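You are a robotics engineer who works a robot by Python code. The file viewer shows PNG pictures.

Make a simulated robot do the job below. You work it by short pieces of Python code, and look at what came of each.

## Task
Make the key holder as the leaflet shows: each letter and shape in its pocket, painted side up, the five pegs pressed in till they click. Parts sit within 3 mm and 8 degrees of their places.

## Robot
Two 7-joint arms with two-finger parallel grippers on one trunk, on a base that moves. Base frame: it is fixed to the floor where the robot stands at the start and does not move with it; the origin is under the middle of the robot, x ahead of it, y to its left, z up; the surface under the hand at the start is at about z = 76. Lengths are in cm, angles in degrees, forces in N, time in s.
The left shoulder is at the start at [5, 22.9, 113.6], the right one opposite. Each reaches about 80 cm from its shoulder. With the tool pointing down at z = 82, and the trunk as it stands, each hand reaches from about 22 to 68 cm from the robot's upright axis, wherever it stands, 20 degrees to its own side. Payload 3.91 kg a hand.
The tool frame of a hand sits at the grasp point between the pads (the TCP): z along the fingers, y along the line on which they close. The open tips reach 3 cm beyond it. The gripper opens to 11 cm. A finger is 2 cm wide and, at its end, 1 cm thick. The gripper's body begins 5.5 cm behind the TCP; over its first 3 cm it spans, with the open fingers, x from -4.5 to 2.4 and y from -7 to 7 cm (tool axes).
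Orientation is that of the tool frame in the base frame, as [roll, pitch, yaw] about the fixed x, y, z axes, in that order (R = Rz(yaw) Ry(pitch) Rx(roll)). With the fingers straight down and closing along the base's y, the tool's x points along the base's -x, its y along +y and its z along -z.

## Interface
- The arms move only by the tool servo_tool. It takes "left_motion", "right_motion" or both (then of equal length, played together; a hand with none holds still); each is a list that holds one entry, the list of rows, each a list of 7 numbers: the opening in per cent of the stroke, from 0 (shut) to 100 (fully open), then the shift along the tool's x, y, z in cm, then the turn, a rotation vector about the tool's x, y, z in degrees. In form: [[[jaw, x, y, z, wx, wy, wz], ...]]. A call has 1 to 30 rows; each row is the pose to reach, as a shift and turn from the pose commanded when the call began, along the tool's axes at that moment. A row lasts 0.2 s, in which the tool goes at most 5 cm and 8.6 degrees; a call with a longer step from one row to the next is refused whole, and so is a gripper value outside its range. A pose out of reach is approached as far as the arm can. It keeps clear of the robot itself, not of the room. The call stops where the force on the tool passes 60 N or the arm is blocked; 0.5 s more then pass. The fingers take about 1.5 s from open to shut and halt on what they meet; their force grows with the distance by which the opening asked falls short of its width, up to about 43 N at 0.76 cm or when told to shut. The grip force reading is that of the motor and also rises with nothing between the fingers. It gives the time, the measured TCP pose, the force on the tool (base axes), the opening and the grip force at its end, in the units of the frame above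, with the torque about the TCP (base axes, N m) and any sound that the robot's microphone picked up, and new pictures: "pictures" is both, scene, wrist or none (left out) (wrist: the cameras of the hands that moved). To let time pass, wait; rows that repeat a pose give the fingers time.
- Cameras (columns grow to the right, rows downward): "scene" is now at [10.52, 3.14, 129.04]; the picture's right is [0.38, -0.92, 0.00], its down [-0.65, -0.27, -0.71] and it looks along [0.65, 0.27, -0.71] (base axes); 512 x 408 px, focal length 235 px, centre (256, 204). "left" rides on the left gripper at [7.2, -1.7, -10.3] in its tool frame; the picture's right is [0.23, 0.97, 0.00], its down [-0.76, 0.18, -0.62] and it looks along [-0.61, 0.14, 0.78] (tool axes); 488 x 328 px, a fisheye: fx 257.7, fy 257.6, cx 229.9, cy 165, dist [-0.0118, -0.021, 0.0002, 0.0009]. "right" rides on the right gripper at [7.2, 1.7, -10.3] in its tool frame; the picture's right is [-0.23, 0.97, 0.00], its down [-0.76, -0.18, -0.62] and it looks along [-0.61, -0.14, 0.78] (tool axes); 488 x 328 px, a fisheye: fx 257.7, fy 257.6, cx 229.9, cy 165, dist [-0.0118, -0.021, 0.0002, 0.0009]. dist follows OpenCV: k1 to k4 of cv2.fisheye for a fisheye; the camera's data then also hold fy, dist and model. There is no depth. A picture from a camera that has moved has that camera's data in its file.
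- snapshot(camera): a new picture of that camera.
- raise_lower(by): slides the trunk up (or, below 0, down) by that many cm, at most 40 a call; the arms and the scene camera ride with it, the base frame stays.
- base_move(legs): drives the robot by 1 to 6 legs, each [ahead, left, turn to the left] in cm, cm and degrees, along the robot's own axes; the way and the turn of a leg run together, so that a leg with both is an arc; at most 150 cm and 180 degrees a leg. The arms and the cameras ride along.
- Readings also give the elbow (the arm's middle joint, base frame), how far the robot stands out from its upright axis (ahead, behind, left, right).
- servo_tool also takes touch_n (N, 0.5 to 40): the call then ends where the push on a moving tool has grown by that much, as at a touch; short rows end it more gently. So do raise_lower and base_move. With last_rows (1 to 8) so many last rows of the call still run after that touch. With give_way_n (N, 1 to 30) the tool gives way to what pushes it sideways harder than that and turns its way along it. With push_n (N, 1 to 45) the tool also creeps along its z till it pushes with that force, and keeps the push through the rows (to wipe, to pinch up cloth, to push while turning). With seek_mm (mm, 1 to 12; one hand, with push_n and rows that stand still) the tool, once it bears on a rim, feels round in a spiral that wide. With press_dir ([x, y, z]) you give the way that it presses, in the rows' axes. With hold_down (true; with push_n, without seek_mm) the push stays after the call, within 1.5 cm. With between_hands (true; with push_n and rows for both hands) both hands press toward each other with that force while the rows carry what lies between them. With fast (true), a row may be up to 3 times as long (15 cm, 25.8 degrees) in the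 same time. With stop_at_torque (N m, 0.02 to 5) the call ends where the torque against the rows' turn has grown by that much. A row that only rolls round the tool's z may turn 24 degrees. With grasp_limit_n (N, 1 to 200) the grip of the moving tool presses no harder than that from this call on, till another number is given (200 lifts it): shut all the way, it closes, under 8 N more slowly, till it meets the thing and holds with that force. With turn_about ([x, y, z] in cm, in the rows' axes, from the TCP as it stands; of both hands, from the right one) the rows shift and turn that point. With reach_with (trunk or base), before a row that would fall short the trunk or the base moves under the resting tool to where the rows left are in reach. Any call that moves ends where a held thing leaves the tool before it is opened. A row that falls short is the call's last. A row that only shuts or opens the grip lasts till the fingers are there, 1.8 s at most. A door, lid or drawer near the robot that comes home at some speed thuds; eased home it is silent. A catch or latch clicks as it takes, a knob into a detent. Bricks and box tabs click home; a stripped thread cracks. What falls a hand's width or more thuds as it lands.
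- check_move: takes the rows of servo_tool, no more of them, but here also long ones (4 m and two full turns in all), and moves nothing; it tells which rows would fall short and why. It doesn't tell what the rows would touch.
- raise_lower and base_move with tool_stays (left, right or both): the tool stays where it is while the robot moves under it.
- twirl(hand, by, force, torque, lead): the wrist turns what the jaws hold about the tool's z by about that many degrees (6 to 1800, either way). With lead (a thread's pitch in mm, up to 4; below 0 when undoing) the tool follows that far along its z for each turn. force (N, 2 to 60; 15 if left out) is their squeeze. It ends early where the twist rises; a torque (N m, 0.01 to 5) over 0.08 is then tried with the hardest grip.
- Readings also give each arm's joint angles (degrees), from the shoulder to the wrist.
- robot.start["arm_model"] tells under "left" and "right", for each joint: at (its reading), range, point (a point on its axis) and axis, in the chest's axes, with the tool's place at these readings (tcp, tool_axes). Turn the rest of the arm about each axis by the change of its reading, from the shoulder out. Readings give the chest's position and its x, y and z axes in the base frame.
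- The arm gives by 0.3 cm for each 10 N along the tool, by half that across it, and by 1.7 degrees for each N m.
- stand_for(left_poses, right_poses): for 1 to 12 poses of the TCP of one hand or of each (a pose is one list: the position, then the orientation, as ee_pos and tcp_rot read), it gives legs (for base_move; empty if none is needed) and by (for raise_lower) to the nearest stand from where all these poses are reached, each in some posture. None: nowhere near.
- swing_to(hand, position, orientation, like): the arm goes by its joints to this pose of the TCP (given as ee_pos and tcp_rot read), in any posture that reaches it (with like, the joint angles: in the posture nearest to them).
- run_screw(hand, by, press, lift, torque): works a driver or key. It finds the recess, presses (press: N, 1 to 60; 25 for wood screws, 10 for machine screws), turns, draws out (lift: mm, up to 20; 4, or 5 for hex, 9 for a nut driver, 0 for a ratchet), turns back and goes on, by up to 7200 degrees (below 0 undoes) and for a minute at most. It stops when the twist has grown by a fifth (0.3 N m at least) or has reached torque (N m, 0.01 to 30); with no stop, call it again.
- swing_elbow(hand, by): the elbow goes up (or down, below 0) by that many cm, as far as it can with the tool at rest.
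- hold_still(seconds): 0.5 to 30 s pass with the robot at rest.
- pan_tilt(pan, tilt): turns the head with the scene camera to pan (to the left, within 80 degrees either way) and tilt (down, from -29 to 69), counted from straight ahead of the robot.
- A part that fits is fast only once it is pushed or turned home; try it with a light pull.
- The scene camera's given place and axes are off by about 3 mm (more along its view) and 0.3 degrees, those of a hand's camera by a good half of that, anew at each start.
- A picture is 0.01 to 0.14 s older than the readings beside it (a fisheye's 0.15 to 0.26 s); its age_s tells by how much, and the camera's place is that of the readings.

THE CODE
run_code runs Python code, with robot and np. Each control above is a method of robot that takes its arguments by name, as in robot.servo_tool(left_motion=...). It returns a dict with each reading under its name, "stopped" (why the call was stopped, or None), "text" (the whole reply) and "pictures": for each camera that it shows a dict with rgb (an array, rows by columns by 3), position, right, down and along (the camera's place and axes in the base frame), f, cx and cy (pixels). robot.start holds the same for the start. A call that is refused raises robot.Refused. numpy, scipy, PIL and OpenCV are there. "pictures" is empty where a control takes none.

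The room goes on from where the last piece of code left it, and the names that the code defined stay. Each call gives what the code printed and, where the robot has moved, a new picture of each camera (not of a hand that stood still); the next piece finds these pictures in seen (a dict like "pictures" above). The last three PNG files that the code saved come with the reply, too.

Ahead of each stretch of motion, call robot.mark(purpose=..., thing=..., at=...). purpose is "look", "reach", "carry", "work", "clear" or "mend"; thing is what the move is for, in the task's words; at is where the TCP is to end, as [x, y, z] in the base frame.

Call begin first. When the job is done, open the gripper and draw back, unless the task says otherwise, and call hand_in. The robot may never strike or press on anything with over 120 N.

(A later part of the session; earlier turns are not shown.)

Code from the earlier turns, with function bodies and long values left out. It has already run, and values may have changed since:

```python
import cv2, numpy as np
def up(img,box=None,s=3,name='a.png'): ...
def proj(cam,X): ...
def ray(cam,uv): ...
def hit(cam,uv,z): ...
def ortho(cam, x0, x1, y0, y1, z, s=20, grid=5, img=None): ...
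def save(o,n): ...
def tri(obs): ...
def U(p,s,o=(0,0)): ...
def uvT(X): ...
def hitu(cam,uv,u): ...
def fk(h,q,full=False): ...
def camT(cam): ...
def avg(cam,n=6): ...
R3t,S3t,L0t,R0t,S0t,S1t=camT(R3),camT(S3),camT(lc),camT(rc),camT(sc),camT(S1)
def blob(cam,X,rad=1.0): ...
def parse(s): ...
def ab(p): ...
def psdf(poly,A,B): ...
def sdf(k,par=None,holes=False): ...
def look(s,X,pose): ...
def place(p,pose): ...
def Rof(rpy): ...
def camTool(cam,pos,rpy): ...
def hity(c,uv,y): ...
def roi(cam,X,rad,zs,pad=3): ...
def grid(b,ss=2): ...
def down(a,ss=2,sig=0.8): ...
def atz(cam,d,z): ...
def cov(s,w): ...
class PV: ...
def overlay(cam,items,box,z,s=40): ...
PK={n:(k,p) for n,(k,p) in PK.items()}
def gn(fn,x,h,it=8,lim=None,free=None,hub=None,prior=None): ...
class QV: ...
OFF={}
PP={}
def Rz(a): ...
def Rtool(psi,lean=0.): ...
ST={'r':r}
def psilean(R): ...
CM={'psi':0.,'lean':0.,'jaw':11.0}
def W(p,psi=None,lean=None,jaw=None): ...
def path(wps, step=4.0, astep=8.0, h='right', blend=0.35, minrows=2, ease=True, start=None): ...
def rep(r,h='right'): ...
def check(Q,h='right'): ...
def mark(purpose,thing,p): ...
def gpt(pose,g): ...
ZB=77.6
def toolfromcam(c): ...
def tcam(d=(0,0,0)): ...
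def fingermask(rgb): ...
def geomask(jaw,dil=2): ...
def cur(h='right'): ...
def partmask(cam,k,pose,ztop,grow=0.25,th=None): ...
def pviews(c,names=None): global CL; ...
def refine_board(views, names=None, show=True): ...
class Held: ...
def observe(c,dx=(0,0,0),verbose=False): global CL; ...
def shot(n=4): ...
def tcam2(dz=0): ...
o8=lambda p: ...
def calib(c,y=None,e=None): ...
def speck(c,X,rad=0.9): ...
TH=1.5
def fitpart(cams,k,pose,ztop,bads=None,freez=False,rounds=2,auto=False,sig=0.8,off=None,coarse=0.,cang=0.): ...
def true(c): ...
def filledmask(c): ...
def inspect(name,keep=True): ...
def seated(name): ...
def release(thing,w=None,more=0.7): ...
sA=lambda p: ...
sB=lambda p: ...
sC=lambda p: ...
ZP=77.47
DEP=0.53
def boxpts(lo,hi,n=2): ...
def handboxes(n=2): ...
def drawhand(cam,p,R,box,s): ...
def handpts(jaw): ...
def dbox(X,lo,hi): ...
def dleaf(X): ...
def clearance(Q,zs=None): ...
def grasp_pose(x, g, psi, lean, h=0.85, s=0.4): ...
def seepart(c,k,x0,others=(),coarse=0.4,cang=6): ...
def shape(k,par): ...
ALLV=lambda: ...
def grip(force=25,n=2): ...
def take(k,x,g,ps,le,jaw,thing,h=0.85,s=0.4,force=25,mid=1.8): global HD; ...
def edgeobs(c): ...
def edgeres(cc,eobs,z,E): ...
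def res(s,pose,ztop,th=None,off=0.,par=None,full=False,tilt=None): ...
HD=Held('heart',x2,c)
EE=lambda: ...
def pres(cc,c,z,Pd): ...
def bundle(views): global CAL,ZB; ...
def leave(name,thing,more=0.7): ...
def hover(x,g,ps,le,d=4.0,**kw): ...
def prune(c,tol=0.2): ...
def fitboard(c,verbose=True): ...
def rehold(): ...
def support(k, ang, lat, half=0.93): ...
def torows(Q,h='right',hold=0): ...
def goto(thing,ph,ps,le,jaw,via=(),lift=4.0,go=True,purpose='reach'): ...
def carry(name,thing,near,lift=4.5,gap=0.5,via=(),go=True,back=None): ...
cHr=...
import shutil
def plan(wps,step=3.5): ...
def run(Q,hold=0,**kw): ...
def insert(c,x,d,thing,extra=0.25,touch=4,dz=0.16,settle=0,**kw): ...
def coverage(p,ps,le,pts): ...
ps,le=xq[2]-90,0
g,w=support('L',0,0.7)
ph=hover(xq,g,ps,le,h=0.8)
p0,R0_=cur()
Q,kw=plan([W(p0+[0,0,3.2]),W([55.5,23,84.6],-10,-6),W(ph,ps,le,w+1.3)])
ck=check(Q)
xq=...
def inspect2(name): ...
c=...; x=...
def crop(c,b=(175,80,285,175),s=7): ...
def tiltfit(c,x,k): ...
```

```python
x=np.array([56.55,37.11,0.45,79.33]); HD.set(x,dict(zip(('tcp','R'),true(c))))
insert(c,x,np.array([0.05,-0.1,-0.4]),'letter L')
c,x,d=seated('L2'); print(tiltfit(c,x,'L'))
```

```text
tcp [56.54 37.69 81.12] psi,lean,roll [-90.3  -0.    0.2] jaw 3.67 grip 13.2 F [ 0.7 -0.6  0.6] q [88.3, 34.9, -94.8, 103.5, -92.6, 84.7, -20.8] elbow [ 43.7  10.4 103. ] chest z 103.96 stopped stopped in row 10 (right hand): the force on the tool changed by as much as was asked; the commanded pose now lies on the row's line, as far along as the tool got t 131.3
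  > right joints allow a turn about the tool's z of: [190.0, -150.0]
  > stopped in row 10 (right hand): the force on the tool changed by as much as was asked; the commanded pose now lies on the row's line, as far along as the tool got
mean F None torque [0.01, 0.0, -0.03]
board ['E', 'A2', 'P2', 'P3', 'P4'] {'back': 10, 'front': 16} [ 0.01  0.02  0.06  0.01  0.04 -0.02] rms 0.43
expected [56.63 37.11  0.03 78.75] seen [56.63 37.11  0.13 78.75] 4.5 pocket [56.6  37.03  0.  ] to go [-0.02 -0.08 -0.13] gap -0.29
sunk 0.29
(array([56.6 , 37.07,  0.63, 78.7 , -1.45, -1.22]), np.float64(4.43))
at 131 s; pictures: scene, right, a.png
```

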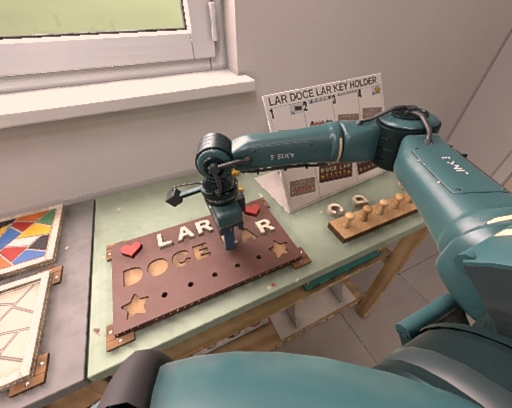

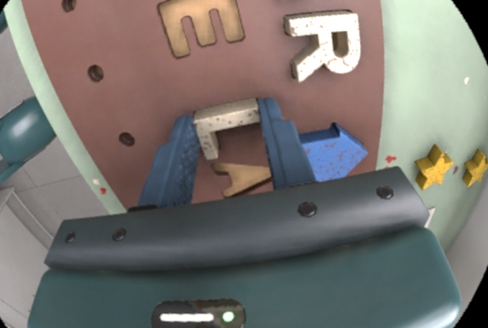

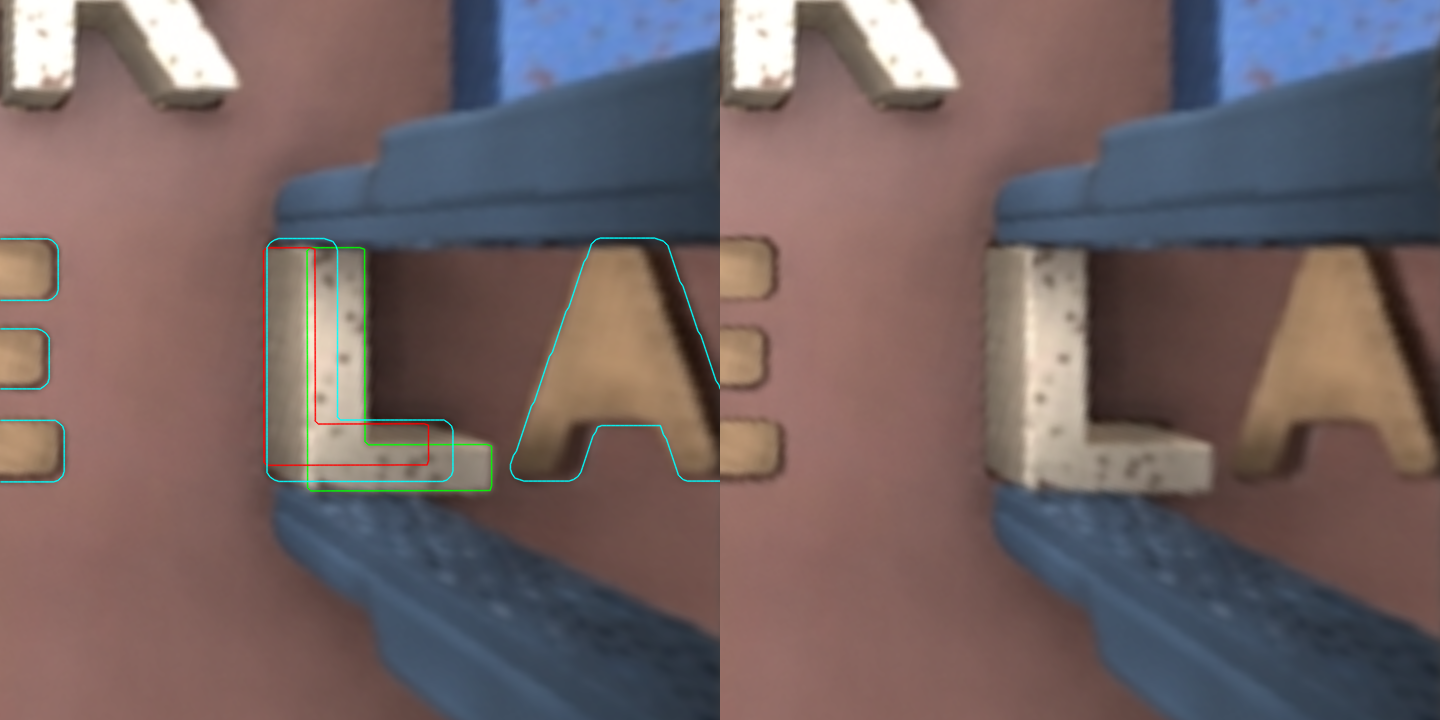

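```python
def settled(name,xb):
    k=PK[name][0]; c=shot(); c['bad']|=filledmask(c); fitboard(c,False)
    v=QV(c,k,xb[:3],xb[3],geomask(c['jaw'],1))
    y,r=gn(lambda y:v.res(y[:3],y[3],th=max(y[3]-ZB,.5),off=OFF[k]),xb,[.025,.025,.8,.04],it=12); print('after release',name,(y-np.r_[PK[name][1],ZB]).round(2),round(r.std(),1)); return c
leave('L2','letter L',more=0.6); settled('L2',x)
xq=PP['E'].copy(); xq[0]-=0.15; ps,le=xq[2]-90,0; g,w=support('E',0,0.15); print(g,w)
ph=hover(xq,g,ps,le,h=0.85)
p0,R0_=cur(); Q,kw=plan([W(p0+[0,0,4.5]),W([54.5,18,86.5],-105,0),W([54.5,-15,86.3],-128,0),W(ph,ps,le,w+1.3)])
full=np.vstack([Q,np.r_[grasp_pose(xq,g,ps,le),ps,le,5]]); clearance(full); ck=check(full)
if 'every row' in ck['text']:
    mark('reach','letter E',ph); run(Q,hold=2,**kw)
    c=shot(); xq=seepart(c,'E',xq); cE=c
```

```text
tcp [56.54 37.69 81.13] psi,lean,roll [-90.3  -0.    0.2] jaw 4.29 grip 0.1 F [-0.5  0.   0.1] q [88.3, 34.9, -94.8, 103.5, -92.6, 84.7, -20.8] elbow [ 43.7  10.4 103. ] chest z 103.97 stopped None t 132.2
  > right joints allow a turn about the tool's z of: [190.0, -150.0]
after release L2 [0.04 0.12 0.03 1.25] 5.4
[0.   0.15] 3.7
least room: wall,sill,leaflet(hand),leaflet(arm),pegs,reach [25.9 24.   4.8 14.   1.5  0.8]
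check: every row is in reach
tcp [ 55.45 -19.53  83.75] psi,lean,roll [-132.1   -0.     0.1] jaw 4.99 grip 0.1 F [-0.2 -0.8 -0.1] q [88.5, 65.6, -91.1, 30.3, -88.2, 88.3, -83.2] elbow [ 32.1  -0.9 103.7] chest z 104.2 stopped None t 136.7
  > right joints allow a turn about the tool's z of: [250.0, -90.0]
part [ 55.3  -19.68 -42.08  77.47] 5.7
at 137 s; pictures: scene, right, a.png
```

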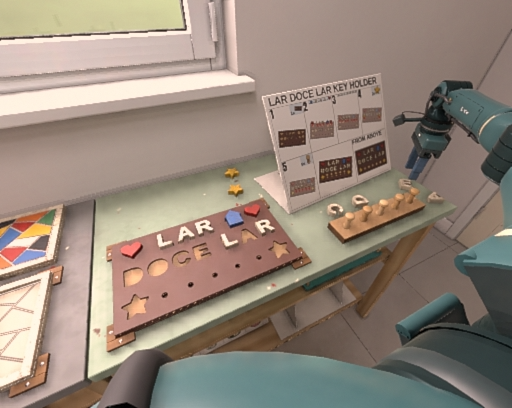

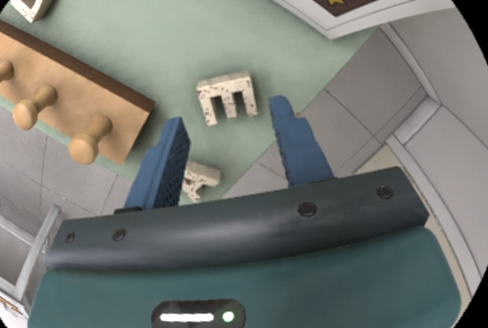

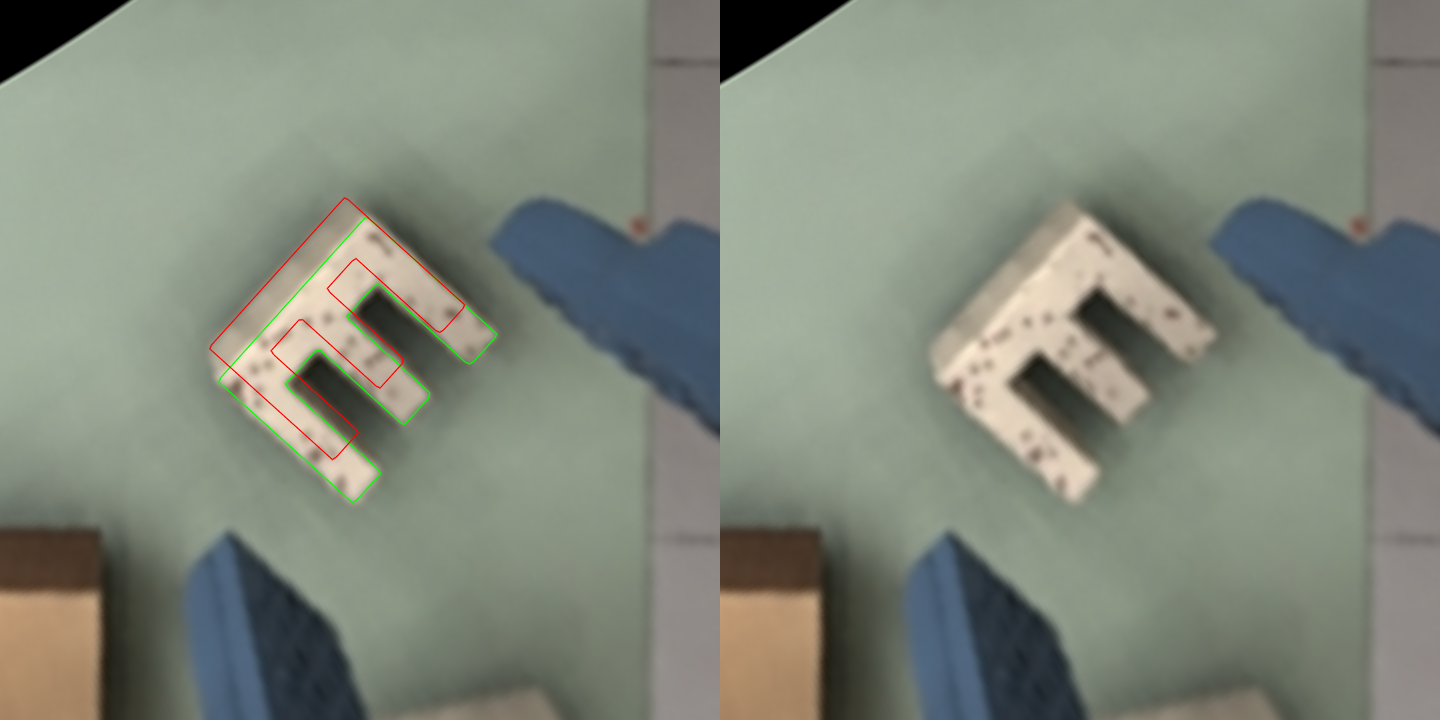

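```python
c=take('E',xq,g,xq[2]-90,0,w+1.1,'letter E',h=0.85,force=22)
shutil.copy('a.png','b.png')
if c is not None and 3.4<ST['r']['right_grip_width']<3.9:
    if carry('E','letter E',-90,lift=5,via=[W([55.8,-9,85.5],-122,0),W([55.8,22,85.2],-100,0)]):
        c,x,d=inspect2('E'); print(tiltfit(c,x,'E'))
```

```text
least room: wall,sill,leaflet(hand),leaflet(arm),pegs,reach [25.8 37.7  4.8 14.   3.2  0.9]
tcp [ 55.38 -19.8   79.61] psi,lean,roll [-132.2   -0.1   -0.2] jaw 4.95 grip 0.0 F [-0.3 -0.5  0.1] q [81.8, 64.4, -90.1, 28.0, -85.0, 83.1, -84.4] elbow [ 32.1  -0.8 101.9] chest z 104.2 stopped None t 138.9
  > right joints allow a turn about the tool's z of: [250.0, -80.0]
tcp [ 55.38 -19.8   79.59] psi,lean,roll [-132.2   -0.1   -0.3] jaw 3.63 grip 20.2 F [ 0.5  0.2 -0.2] q [81.8, 64.3, -90.1, 28.0, -84.9, 83.1, -84.5] elbow [ 32.5  -0.4 101.6] chest z 104.2 stopped None t 140.0
  > right joints allow a turn about the tool's z of: [250.0, -80.0]
part [ 55.38 -19.92 -42.09  77.47] 4.9
moved [ 0.08 -0.25 -0.02  0.  ] in hand [-0.09  0.07  2.12]
target [56.52 43.72 81.66] -90.1 -0.1
least room: wall,sill,leaflet(hand),leaflet(arm),pegs,reach [25.9 23.7  3.4 13.1  2.4  0.9]
check: every row is in reach
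22 {}
tcp [56.37 43.97 81.54] psi,lean,roll [-90.2   0.    0.1] jaw 3.63 grip 19.6 F [-0.   0.3 -0.5] q [88.2, 24.5, -94.3, 98.6, -92.3, 85.3, -15.5] elbow [ 46.1  15.7 103.2] chest z 104.19 stopped None t 145.1
  > right joints allow a turn about the tool's z of: [190.0, -150.0]
board ['O', 'C', 'P1', 'P2', 'P3'] {'back': 12, 'front': 16} [-0.04 -0.03 -0.12  0.07  0.03  0.11] rms 0.51
expected [56.4  43.85 -0.04 79.31] seen [56.42 43.85 -0.14 79.31] 6.6 pocket [56.6  43.64  0.  ] to go [ 0.18 -0.22  0.14] gap 0.27
free z [56.43 43.87 -0.16 79.35]
(array([56.41, 43.86,  0.35, 79.32, -1.16, -1.77]), np.float64(6.28))
at 145 s; pictures: scene, right, b.png, a.png
```

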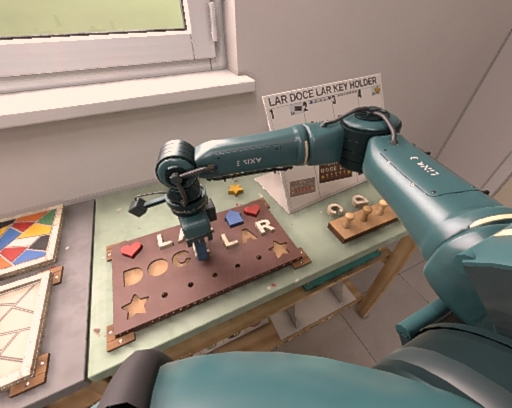

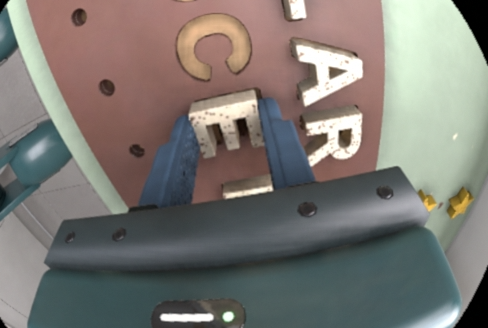

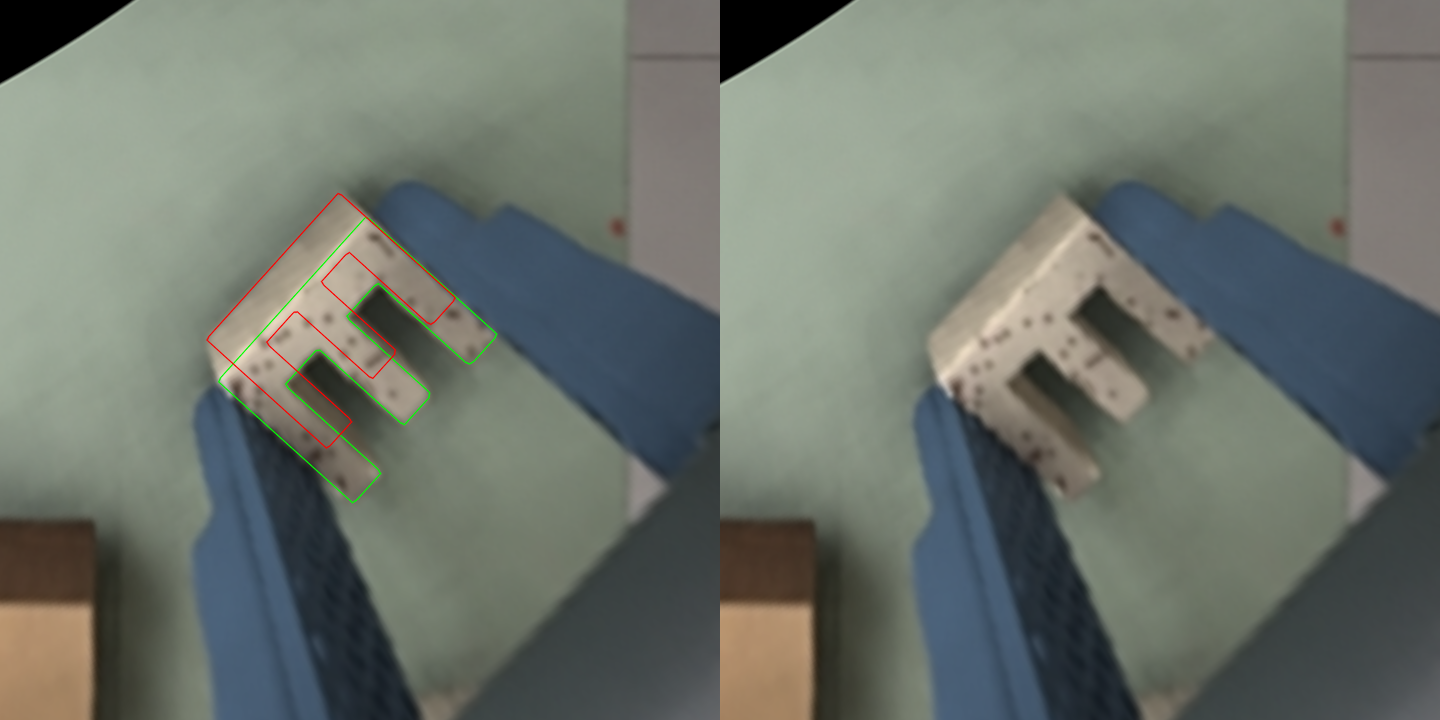

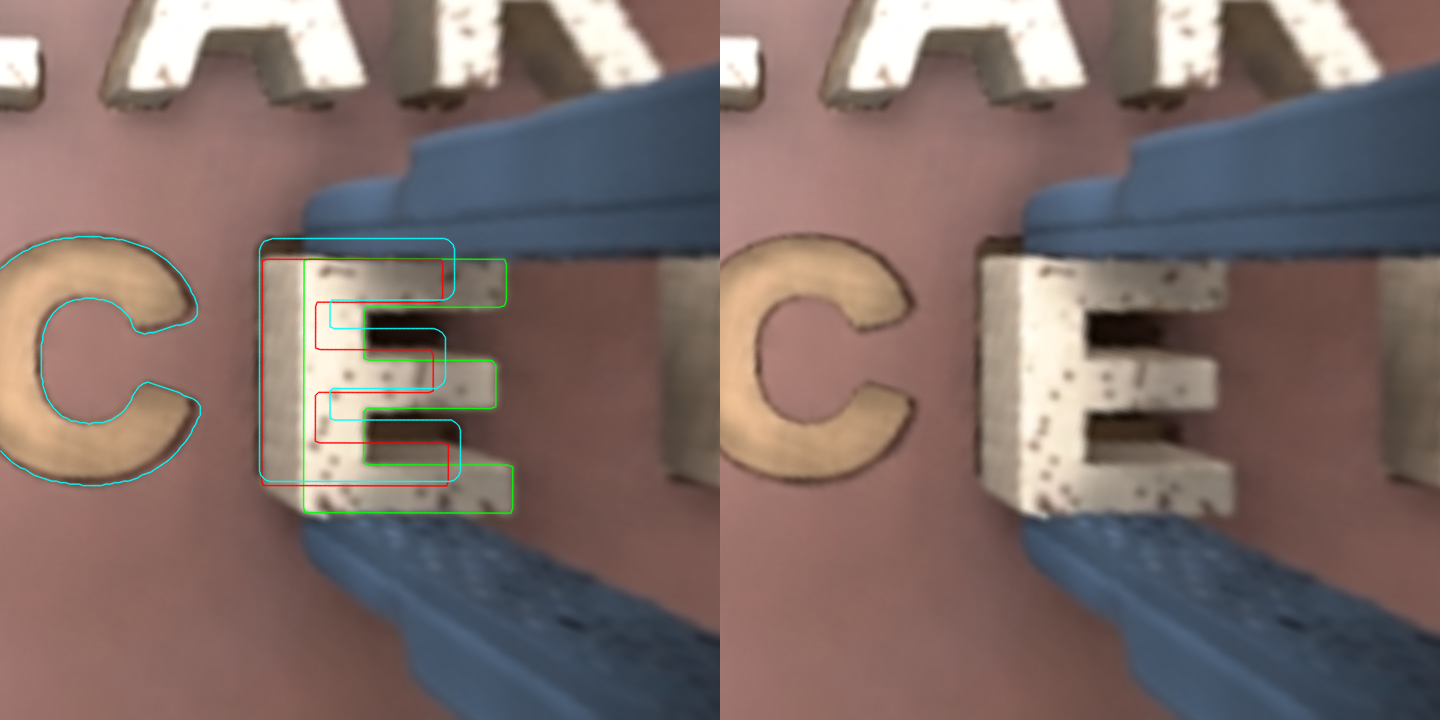

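```python
d[1]-=0.01
insert(c,x,d,'letter E',settle=1)
c,x,d=seated('E')
```

```text
tcp [56.63 43.67 81.5 ] psi,lean,roll [-89.7  -0.2   0.1] jaw 3.63 grip 20.2 F [-0.7 -0.2 -0.1] q [88.1, 24.8, -94.2, 98.2, -92.3, 85.2, -16.7] elbow [ 46.2  15.3 103.1] chest z 104.19 stopped stopped in row 7 (right hand): the force on the tool changed by as much as was asked; the commanded pose now lies on the row's line, as far along as the tool got t 147.0
  > right joints allow a turn about the tool's z of: [190.0, -150.0]
  > stopped in row 7 (right hand): the force on the tool changed by as much as was asked; the commanded pose now lies on the row's line, as far along as the tool got
mean F None torque [0.01, 0.02, 0.04]
drop E [-0.17  0.49]
board ['C', 'P1', 'P2', 'P3'] {'back': 12, 'front': 17} [ 0.01 -0.02 -0.11  0.01  0.05  0.07] rms 0.44
expected [56.7  43.56  0.47 79.27] seen [56.71 43.56  0.64 79.27] 6.4 pocket [56.6  43.64  0.  ] to go [-0.11  0.08 -0.64] gap 0.23
sunk -0.23
at 147 s; pictures: scene, right, a.png
```

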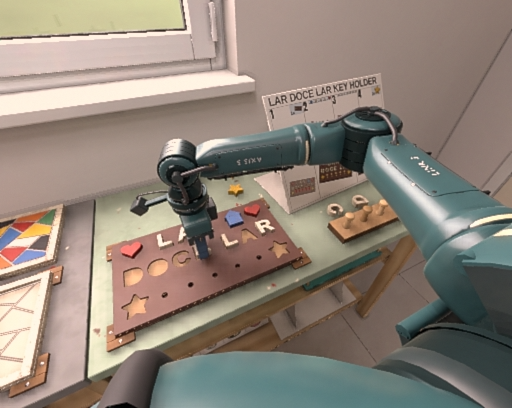

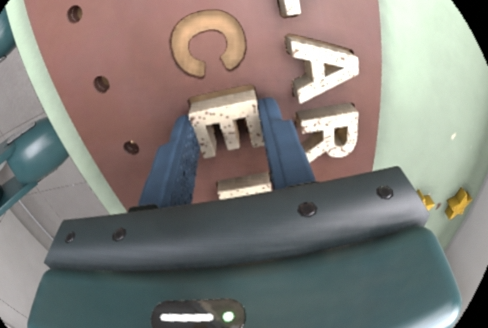

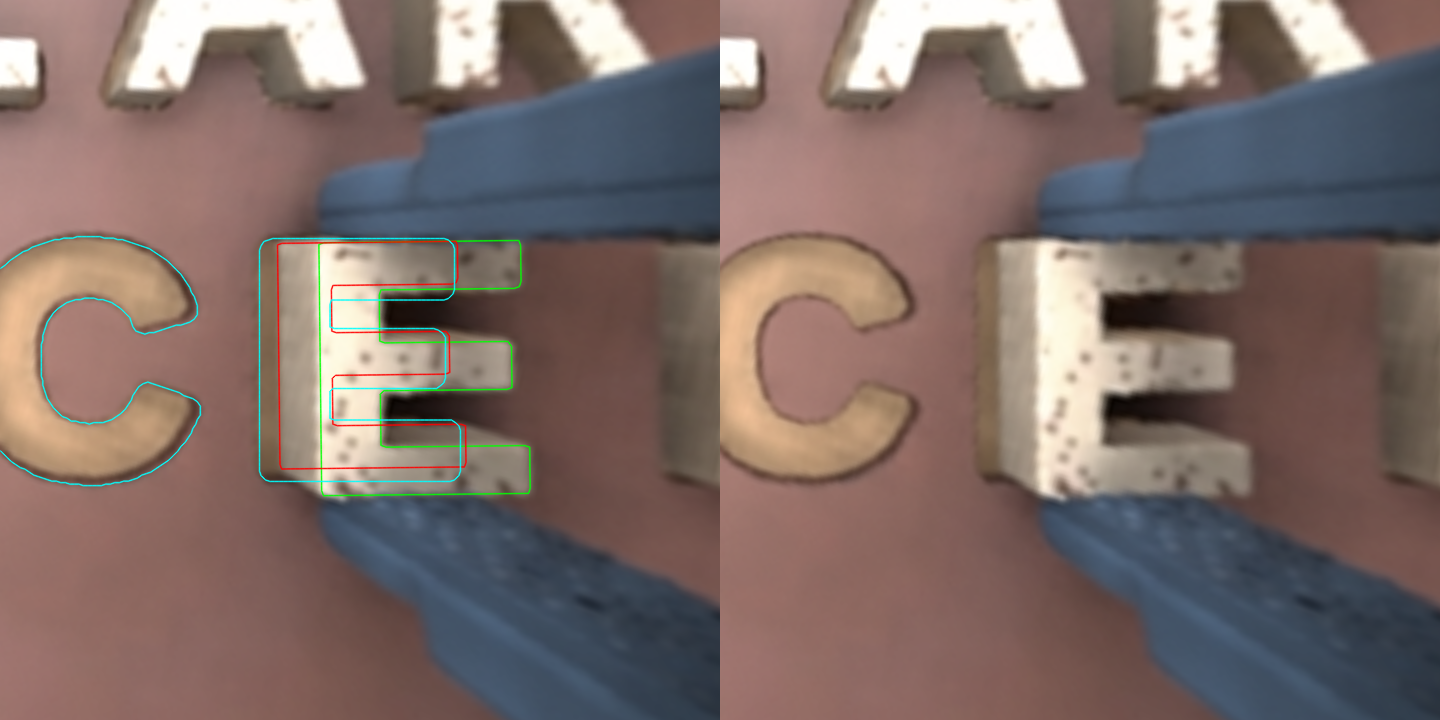

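```python
insert(c,x,d*0.9,'letter E',touch=6)
c,x,d=seated('E')
```

```text
tcp [56.37 43.82 80.87] psi,lean,roll [-90.2  -0.2  -0.2] jaw 3.63 grip 19.4 F [-0.2  1.   0. ] q [87.5, 24.8, -94.6, 98.6, -93.2, 84.6, -15.7] elbow [ 46.3  15.5 102.5] chest z 104.19 stopped stopped in row 10 (right hand): the force on the tool changed by as much as was asked; the commanded pose now lies on the row's line, as far along as the tool got t 149.5
  > right joints allow a turn about the tool's z of: [190.0, -150.0]
  > stopped in row 10 (right hand): the force on the tool changed by as much as was asked; the commanded pose now lies on the row's line, as far along as the tool got
mean F None torque [0.02, 0.0, 0.0]
board ['O', 'C', 'P1', 'P2', 'P3'] {'back': 11, 'front': 17} [ 0.1  -0.06 -0.08  0.02  0.04  0.12] rms 0.49
expected [56.54 43.68  0.01 78.67] seen [56.56 43.67  0.21 78.67] 6.7 pocket [56.6  43.64  0.  ] to go [ 0.04 -0.04 -0.21] gap -0.37
sunk 0.37
at 149 s; pictures: scene, right, a.png
```

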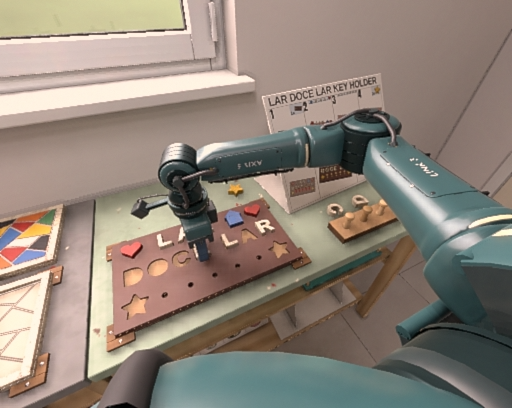

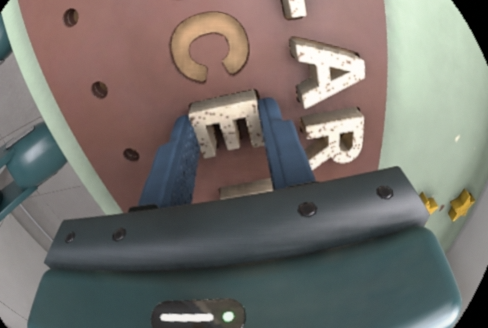

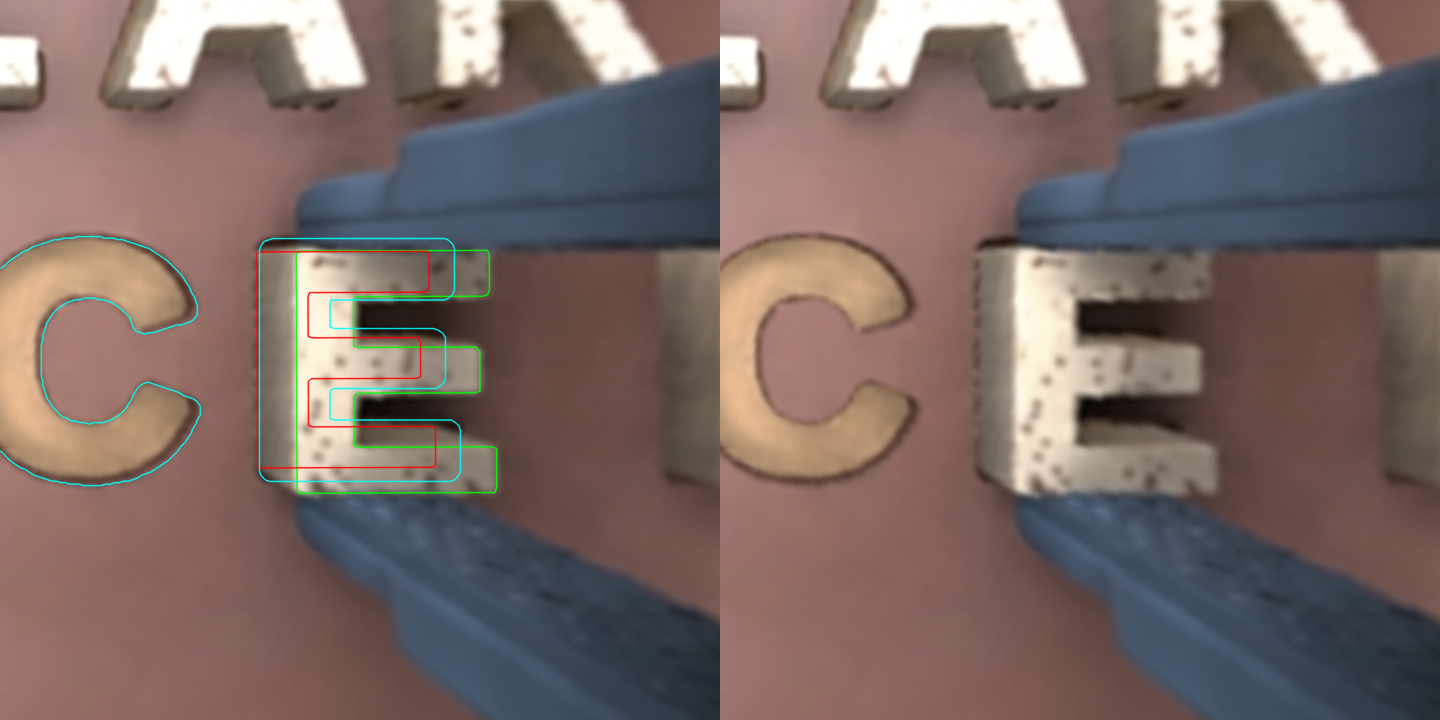

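```python
leave('E','letter E',more=0.6); cEs=settled('E',x)
xq,e=fitpart([cE],'A',PP['Ab'][:3]+[.3,0,0],ZP,[geomask(cE['jaw'],1)],coarse=.4); print(xq,e)
xq=np.array([47.1,-21.3,82,ZP]); ps,le=xq[2]-270,0; g,w=np.array([0.,0]),3.75
ph=hover(xq,g,ps,le,h=0.85)
p0,R0_=cur(); Q,kw=plan([W(p0+[0,0,4.5]),W([54.5,18,86.5],-120,0),W([53,-14,86.5],-168,0),W([48,-21,85.8],-186,0),W(ph,ps,le,w+1.4)])
full=np.vstack([Q,np.r_[grasp_pose(xq,g,ps,le),ps,le,5]]); clearance(full); ck=check(full)
if 'every row' in ck['text']:
    mark('reach','letter A',ph); run(Q,hold=2,**kw)
    c=shot(); xq=seepart(c,'A',xq,coarse=.6); cAb=c
```

```text
tcp [56.36 43.82 80.86] psi,lean,roll [-90.2  -0.2  -0.2] jaw 4.25 grip 0.2 F [ 0.3 -0.6 -0.3] q [87.5, 24.8, -94.6, 98.6, -93.2, 84.6, -15.7] elbow [ 46.3  15.5 102.5] chest z 104.19 stopped None t 150.4
  > right joints allow a turn about the tool's z of: [190.0, -150.0]
after release E [-0.03  0.1  -0.12  1.23] 7.5
[ 47.2349133  -21.25269851  82.28241748  77.47      ] 4.860369200576523
least room: wall,sill,leaflet(hand),leaflet(arm),pegs,reach [26.7 23.   5.1 14.6  0.9  4.3]
check: every row is in reach
tcp [ 47.27 -21.49  83.64] psi,lean,roll [172.    0.2   0.1] jaw 5.18 grip 0.0 F [ 1.  -0.6 -0.5] q [88.2, 83.6, -91.5, 51.7, -88.1, 87.4, -24.0] elbow [ 23.   -4.1 103.8] chest z 104.28 stopped None t 155.5
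  > right joints allow a turn about the tool's z of: [190.0, -140.0]
part [ 47.14 -21.53  82.29  77.47] 7.5
at 156 s; pictures: scene, right, a.png
```

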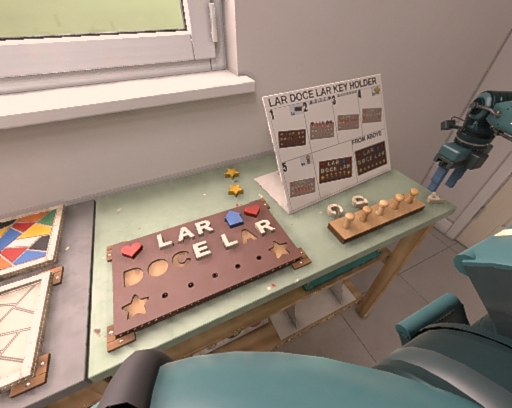

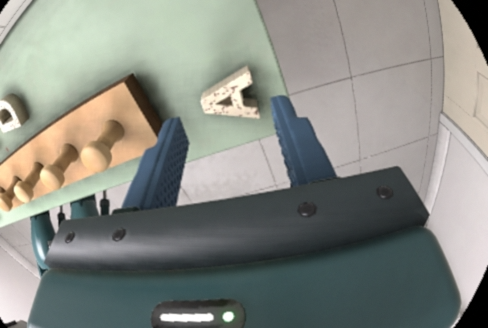

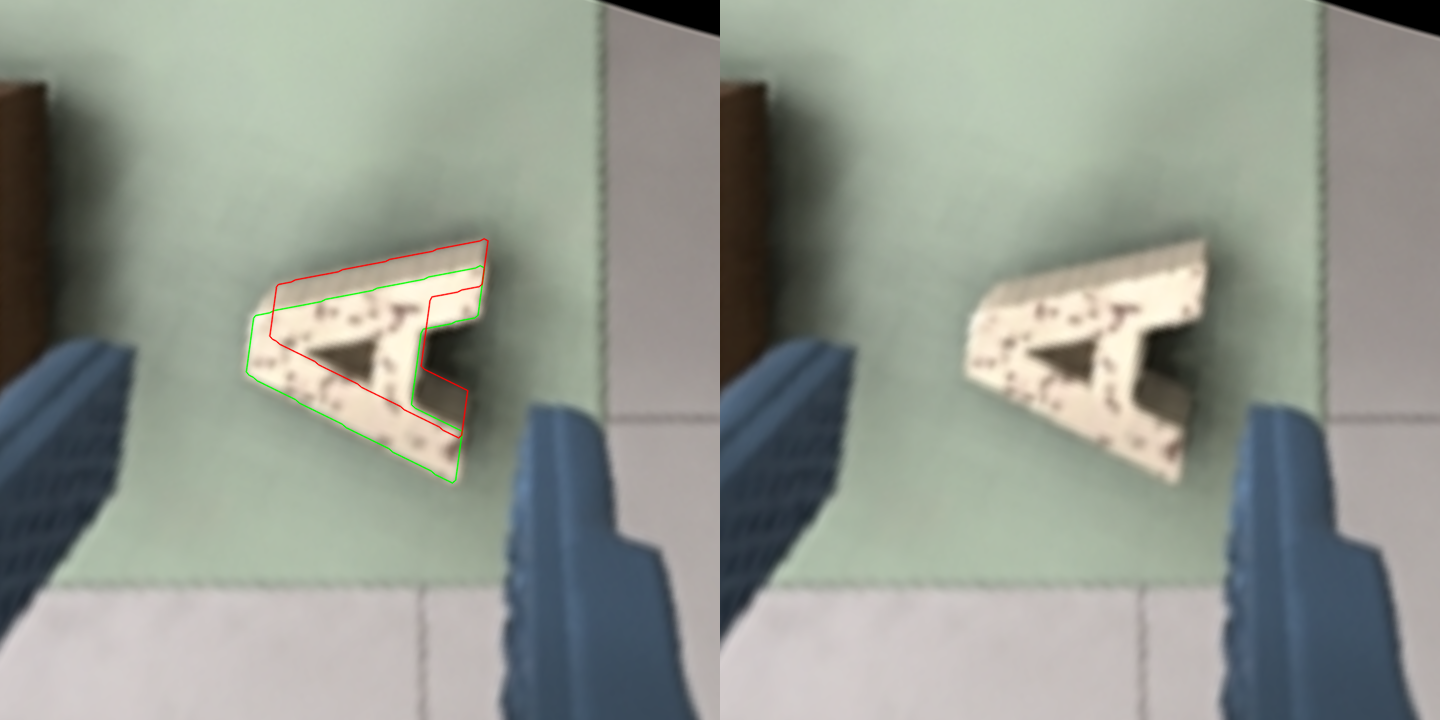

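```python
c=take('A',xq,g,xq[2]-270,0,w+1.2,'letter A',h=0.85,force=20)
shutil.copy('a.png','b.png')
if c is not None and 3.2<ST['r']['right_grip_width']<3.9:
    if carry('A2','letter A',-270,lift=5.5,via=[W([54.5,-18,86],-200,0),W([56,18,85.3],-258,0)]):
        c,x,d=inspect2('A2'); print(tiltfit(c,x,'A'))
```

```text
least room: wall,sill,leaflet(hand),leaflet(arm),pegs,reach [33.2 48.5 13.3 21.3  2.8  4.1]
tcp [ 47.21 -21.4   79.61] psi,lean,roll [172.    0.1   0.1] jaw 5.02 grip 0.1 F [0.4 0.2 0.3] q [82.2, 82.8, -93.6, 50.6, -83.5, 80.7, -24.6] elbow [ 23.2  -4.2 103. ] chest z 104.28 stopped None t 157.6
  > right joints allow a turn about the tool's z of: [190.0, -140.0]
tcp [ 47.26 -21.46  79.71] psi,lean,roll [172.   -0.3   0. ] jaw 3.66 grip 21.1 F [0.3 0.5 0.1] q [82.1, 83.2, -93.5, 51.4, -83.5, 80.3, -24.4] elbow [ 22.9  -4.  103.2] chest z 104.28 stopped None t 158.8
  > right joints allow a turn about the tool's z of: [190.0, -140.0]
part [ 47.16 -21.5   82.39  77.47] 6.7
moved [0.03 0.03 0.1  0.  ] in hand [-0.1   0.05  2.24]
target [56.66 32.46 81.78] -270.3 -0.3
least room: wall,sill,leaflet(hand),leaflet(arm),pegs,reach [27.  23.9  3.1 12.8  2.2  3.7]
check: every row is in reach
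20 {}
tcp [56.49 32.41 81.35] psi,lean,roll [89.9 -0.6 -0.1] jaw 3.66 grip 20.6 F [ 0.1 -1.   2.4] q [88.1, 43.5, -94.2, 106.8, -93.1, 85.7, 153.5] elbow [ 41.5   6.7 103. ] chest z 103.95 stopped None t 163.5
  > right joints allow a turn about the tool's z of: [20.0, -320.0]
board ['S2', 'P4', 'P5'] {'back': 6, 'front': 11} [-0.05 -0.07  0.02 -0.02  0.1   0.04] rms 0.57
expected [56.39 32.41  0.28 79.13] seen [56.35 32.42  0.41 79.13] 6.5 pocket [56.61 32.55  0.  ] to go [ 0.27  0.13 -0.41] gap 0.09
free z [56.34 32.41  0.42 79.15]
(array([56.34, 32.37,  0.01, 79.22, -0.57, -0.87]), np.float64(6.47))
at 164 s; pictures: scene, right, b.png, a.png
```

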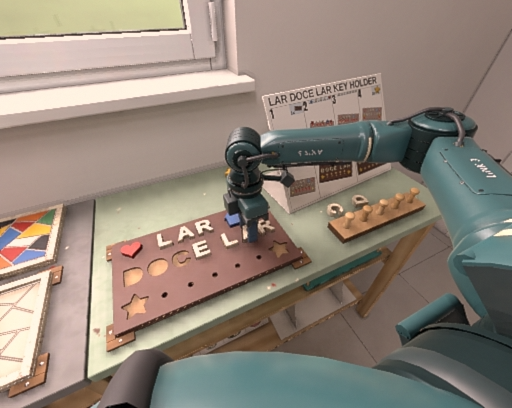

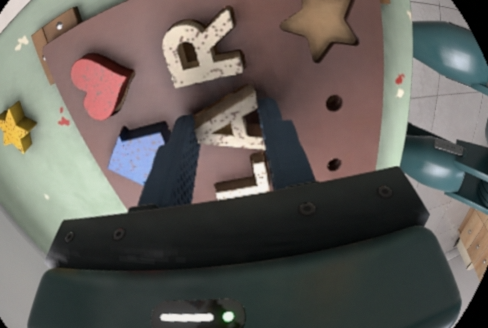

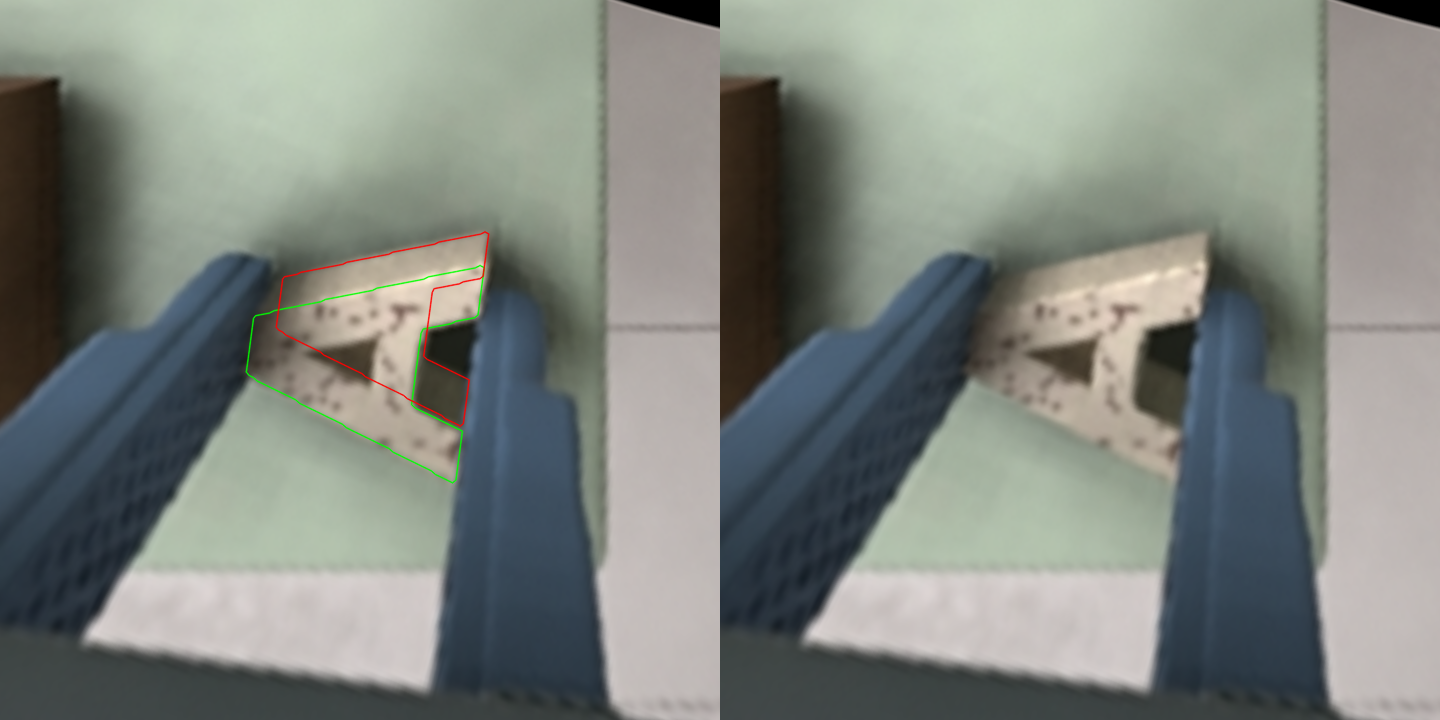

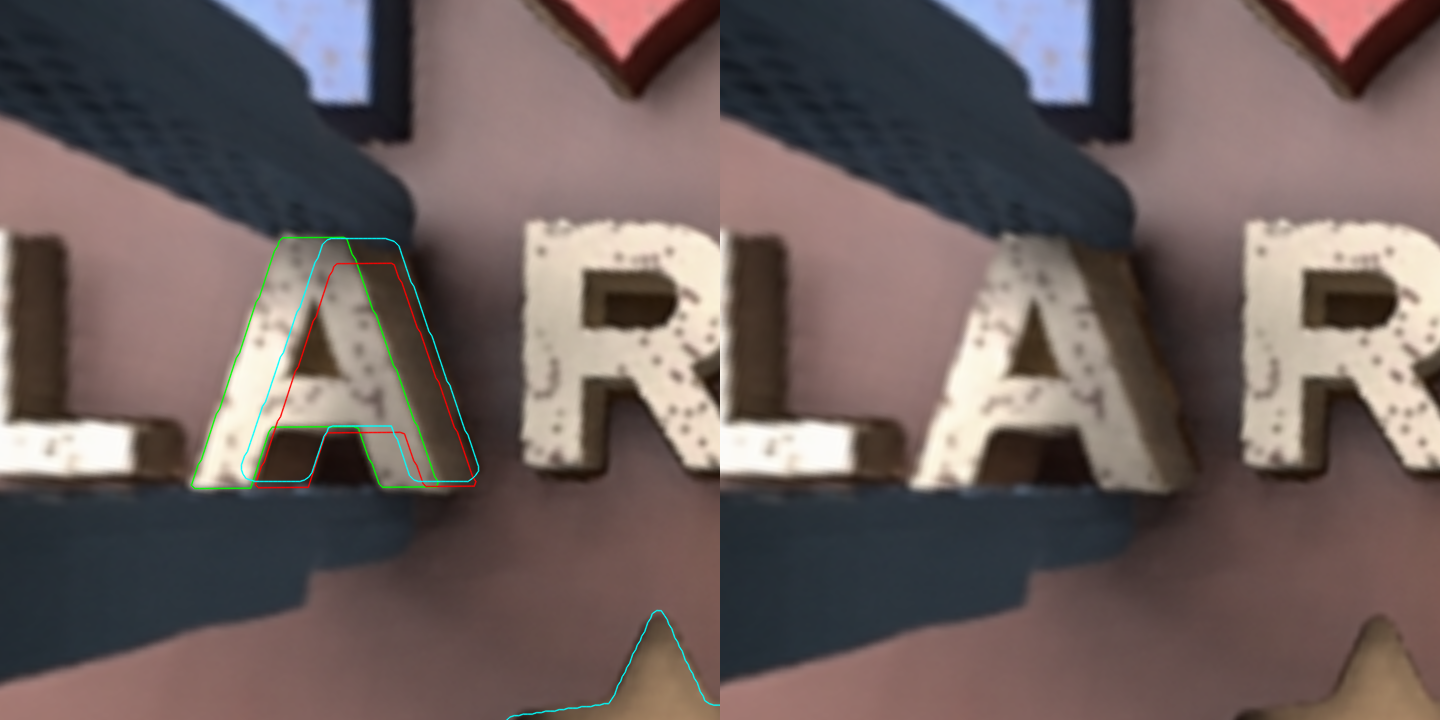

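```python
def insert(c,x,d,thing,extra=0.25,touch=6,dz=0.16,settle=0,**kw):
    p,R=true(c); gap=x[3]-TH-ZB; tot=gap+DEP+extra
    ctr=np.array([x[0],x[1],x[3]]); z0=gap-0.28
    zs=[z0*0.5 if z0>0 else z0,z0]+[z0]*settle+list(np.linspace(z0,tot,int(np.ceil((tot-z0)/dz))+1)[1:]); rows=[]
    for i,z in enumerate(zs):
        f=0.6 if i==0 else 1.
        lat=ctr+Rz(d[2]*f)@(p-ctr)-p+np.array([d[0],d[1],0])*f
        rows.append([0]+(R.T@(lat-[0,0,z])).tolist()+(R.T@np.array([0,0,d[2]*f])).tolist())
    rows+=[rows[-1]]*2
    mark('carry',thing,p+lat-[0,0,gap+DEP])
    r=robot.servo_tool(right_motion=[rows],touch_n=touch,pictures='none',**kw); ST['r']=r; CM['psi']+=d[2]; rep(r); print('mean F',r.get('right_mean force'),'torque',r['right_torque'])
    return r
x[3]=79.08
insert(c,x,np.array([0.23,0.11,-0.3]),'letter A')
x[3]=79.13
c,x,d=seated('A2')
```

```text
tcp [56.67 32.48 80.97] psi,lean,roll [89.4 -0.7 -0.2] jaw 3.66 grip 20.8 F [-0.9 -3.4  3.4] q [87.4, 42.7, -94.4, 105.7, -93.7, 85.3, 153.8] elbow [ 41.6   7.2 103. ] chest z 103.95 stopped None t 165.9
  > right joints allow a turn about the tool's z of: [20.0, -320.0]
mean F [0.24, -1.95, 3.31] torque [0.0, 0.06, -0.01]
board ['S2', 'P4', 'P5'] {'back': 5, 'front': 11} [ 0.08  0.08 -0.2  -0.02  0.1   0.02] rms 0.6
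expected [56.69 32.63 -0.19 78.53] seen [56.64 32.64 -0.17 78.53] 6.6 pocket [56.61 32.55  0.  ] to go [-0.03 -0.09  0.17] gap -0.51
sunk 0.51
at 166 s; pictures: scene, right, a.png
```

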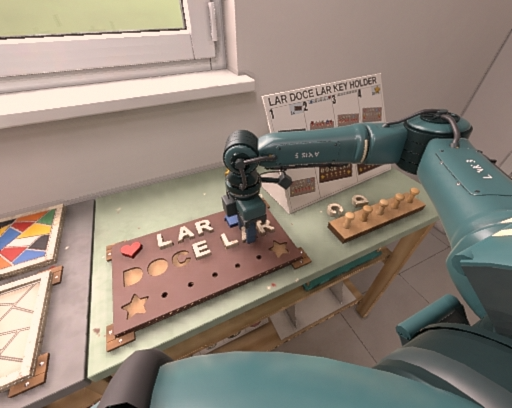

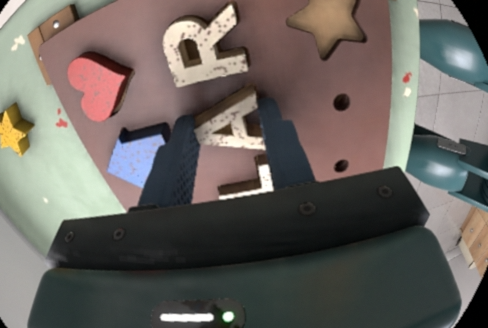

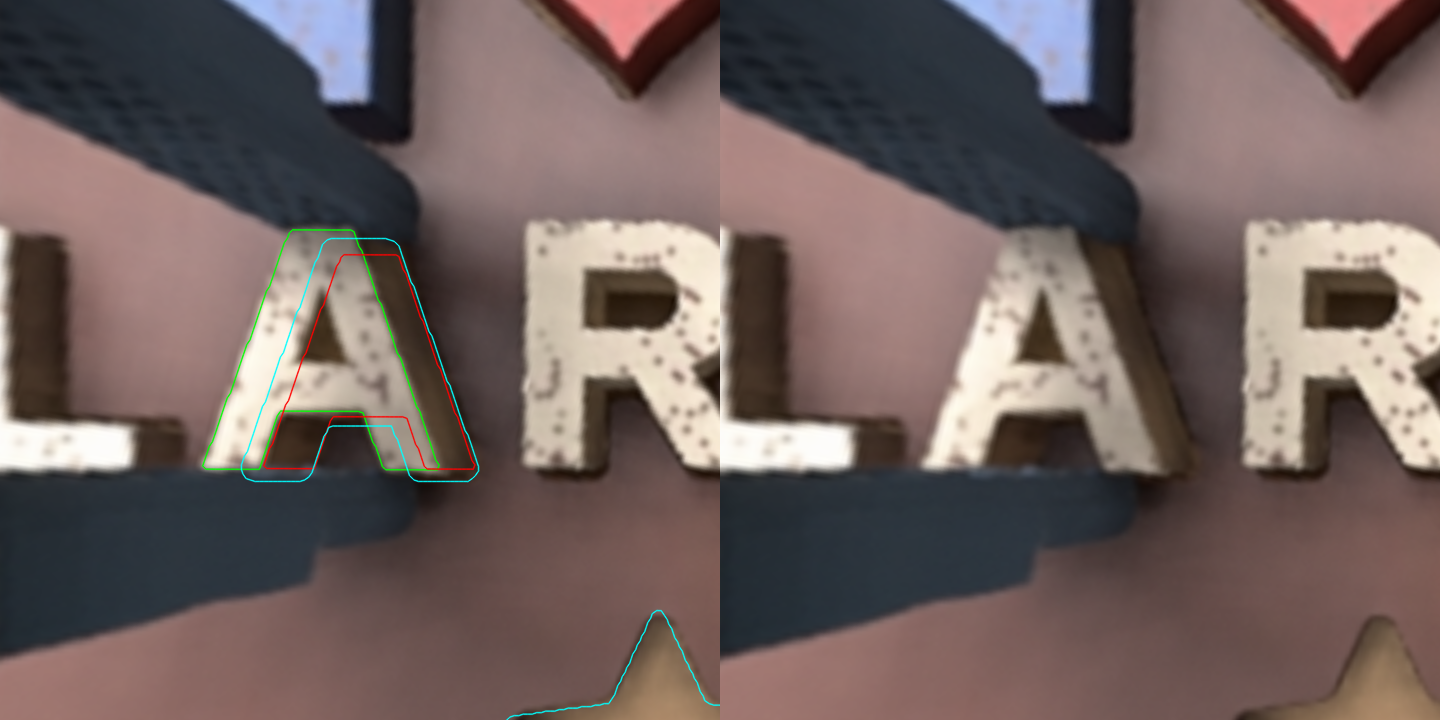

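```python
leave('A2','letter A',more=0.5); settled('A2',x)
ims=[ortho(cc,-90,110,-170,60,0,3.3,grid=20) for cc in (cAb,cE,cHr,S3t)]
save(np.vstack([np.hstack(ims[:2]),np.hstack(ims[2:])]),'a.png')
```

```text
tcp [56.61 32.62 80.9 ] psi,lean,roll [89.5 -0.4  0. ] jaw 4.16 grip 0.0 F [-0.7 -0.6  3.3] q [87.3, 43.0, -94.4, 106.0, -93.8, 85.0, 153.8] elbow [ 41.6   6.8 103. ] chest z 103.95 stopped None t 167.1
  > right joints allow a turn about the tool's z of: [20.0, -320.0]
after release A2 [0.02 0.06 0.11 1.04] 7.1
at 167 s; pictures: scene, right, a.png
```

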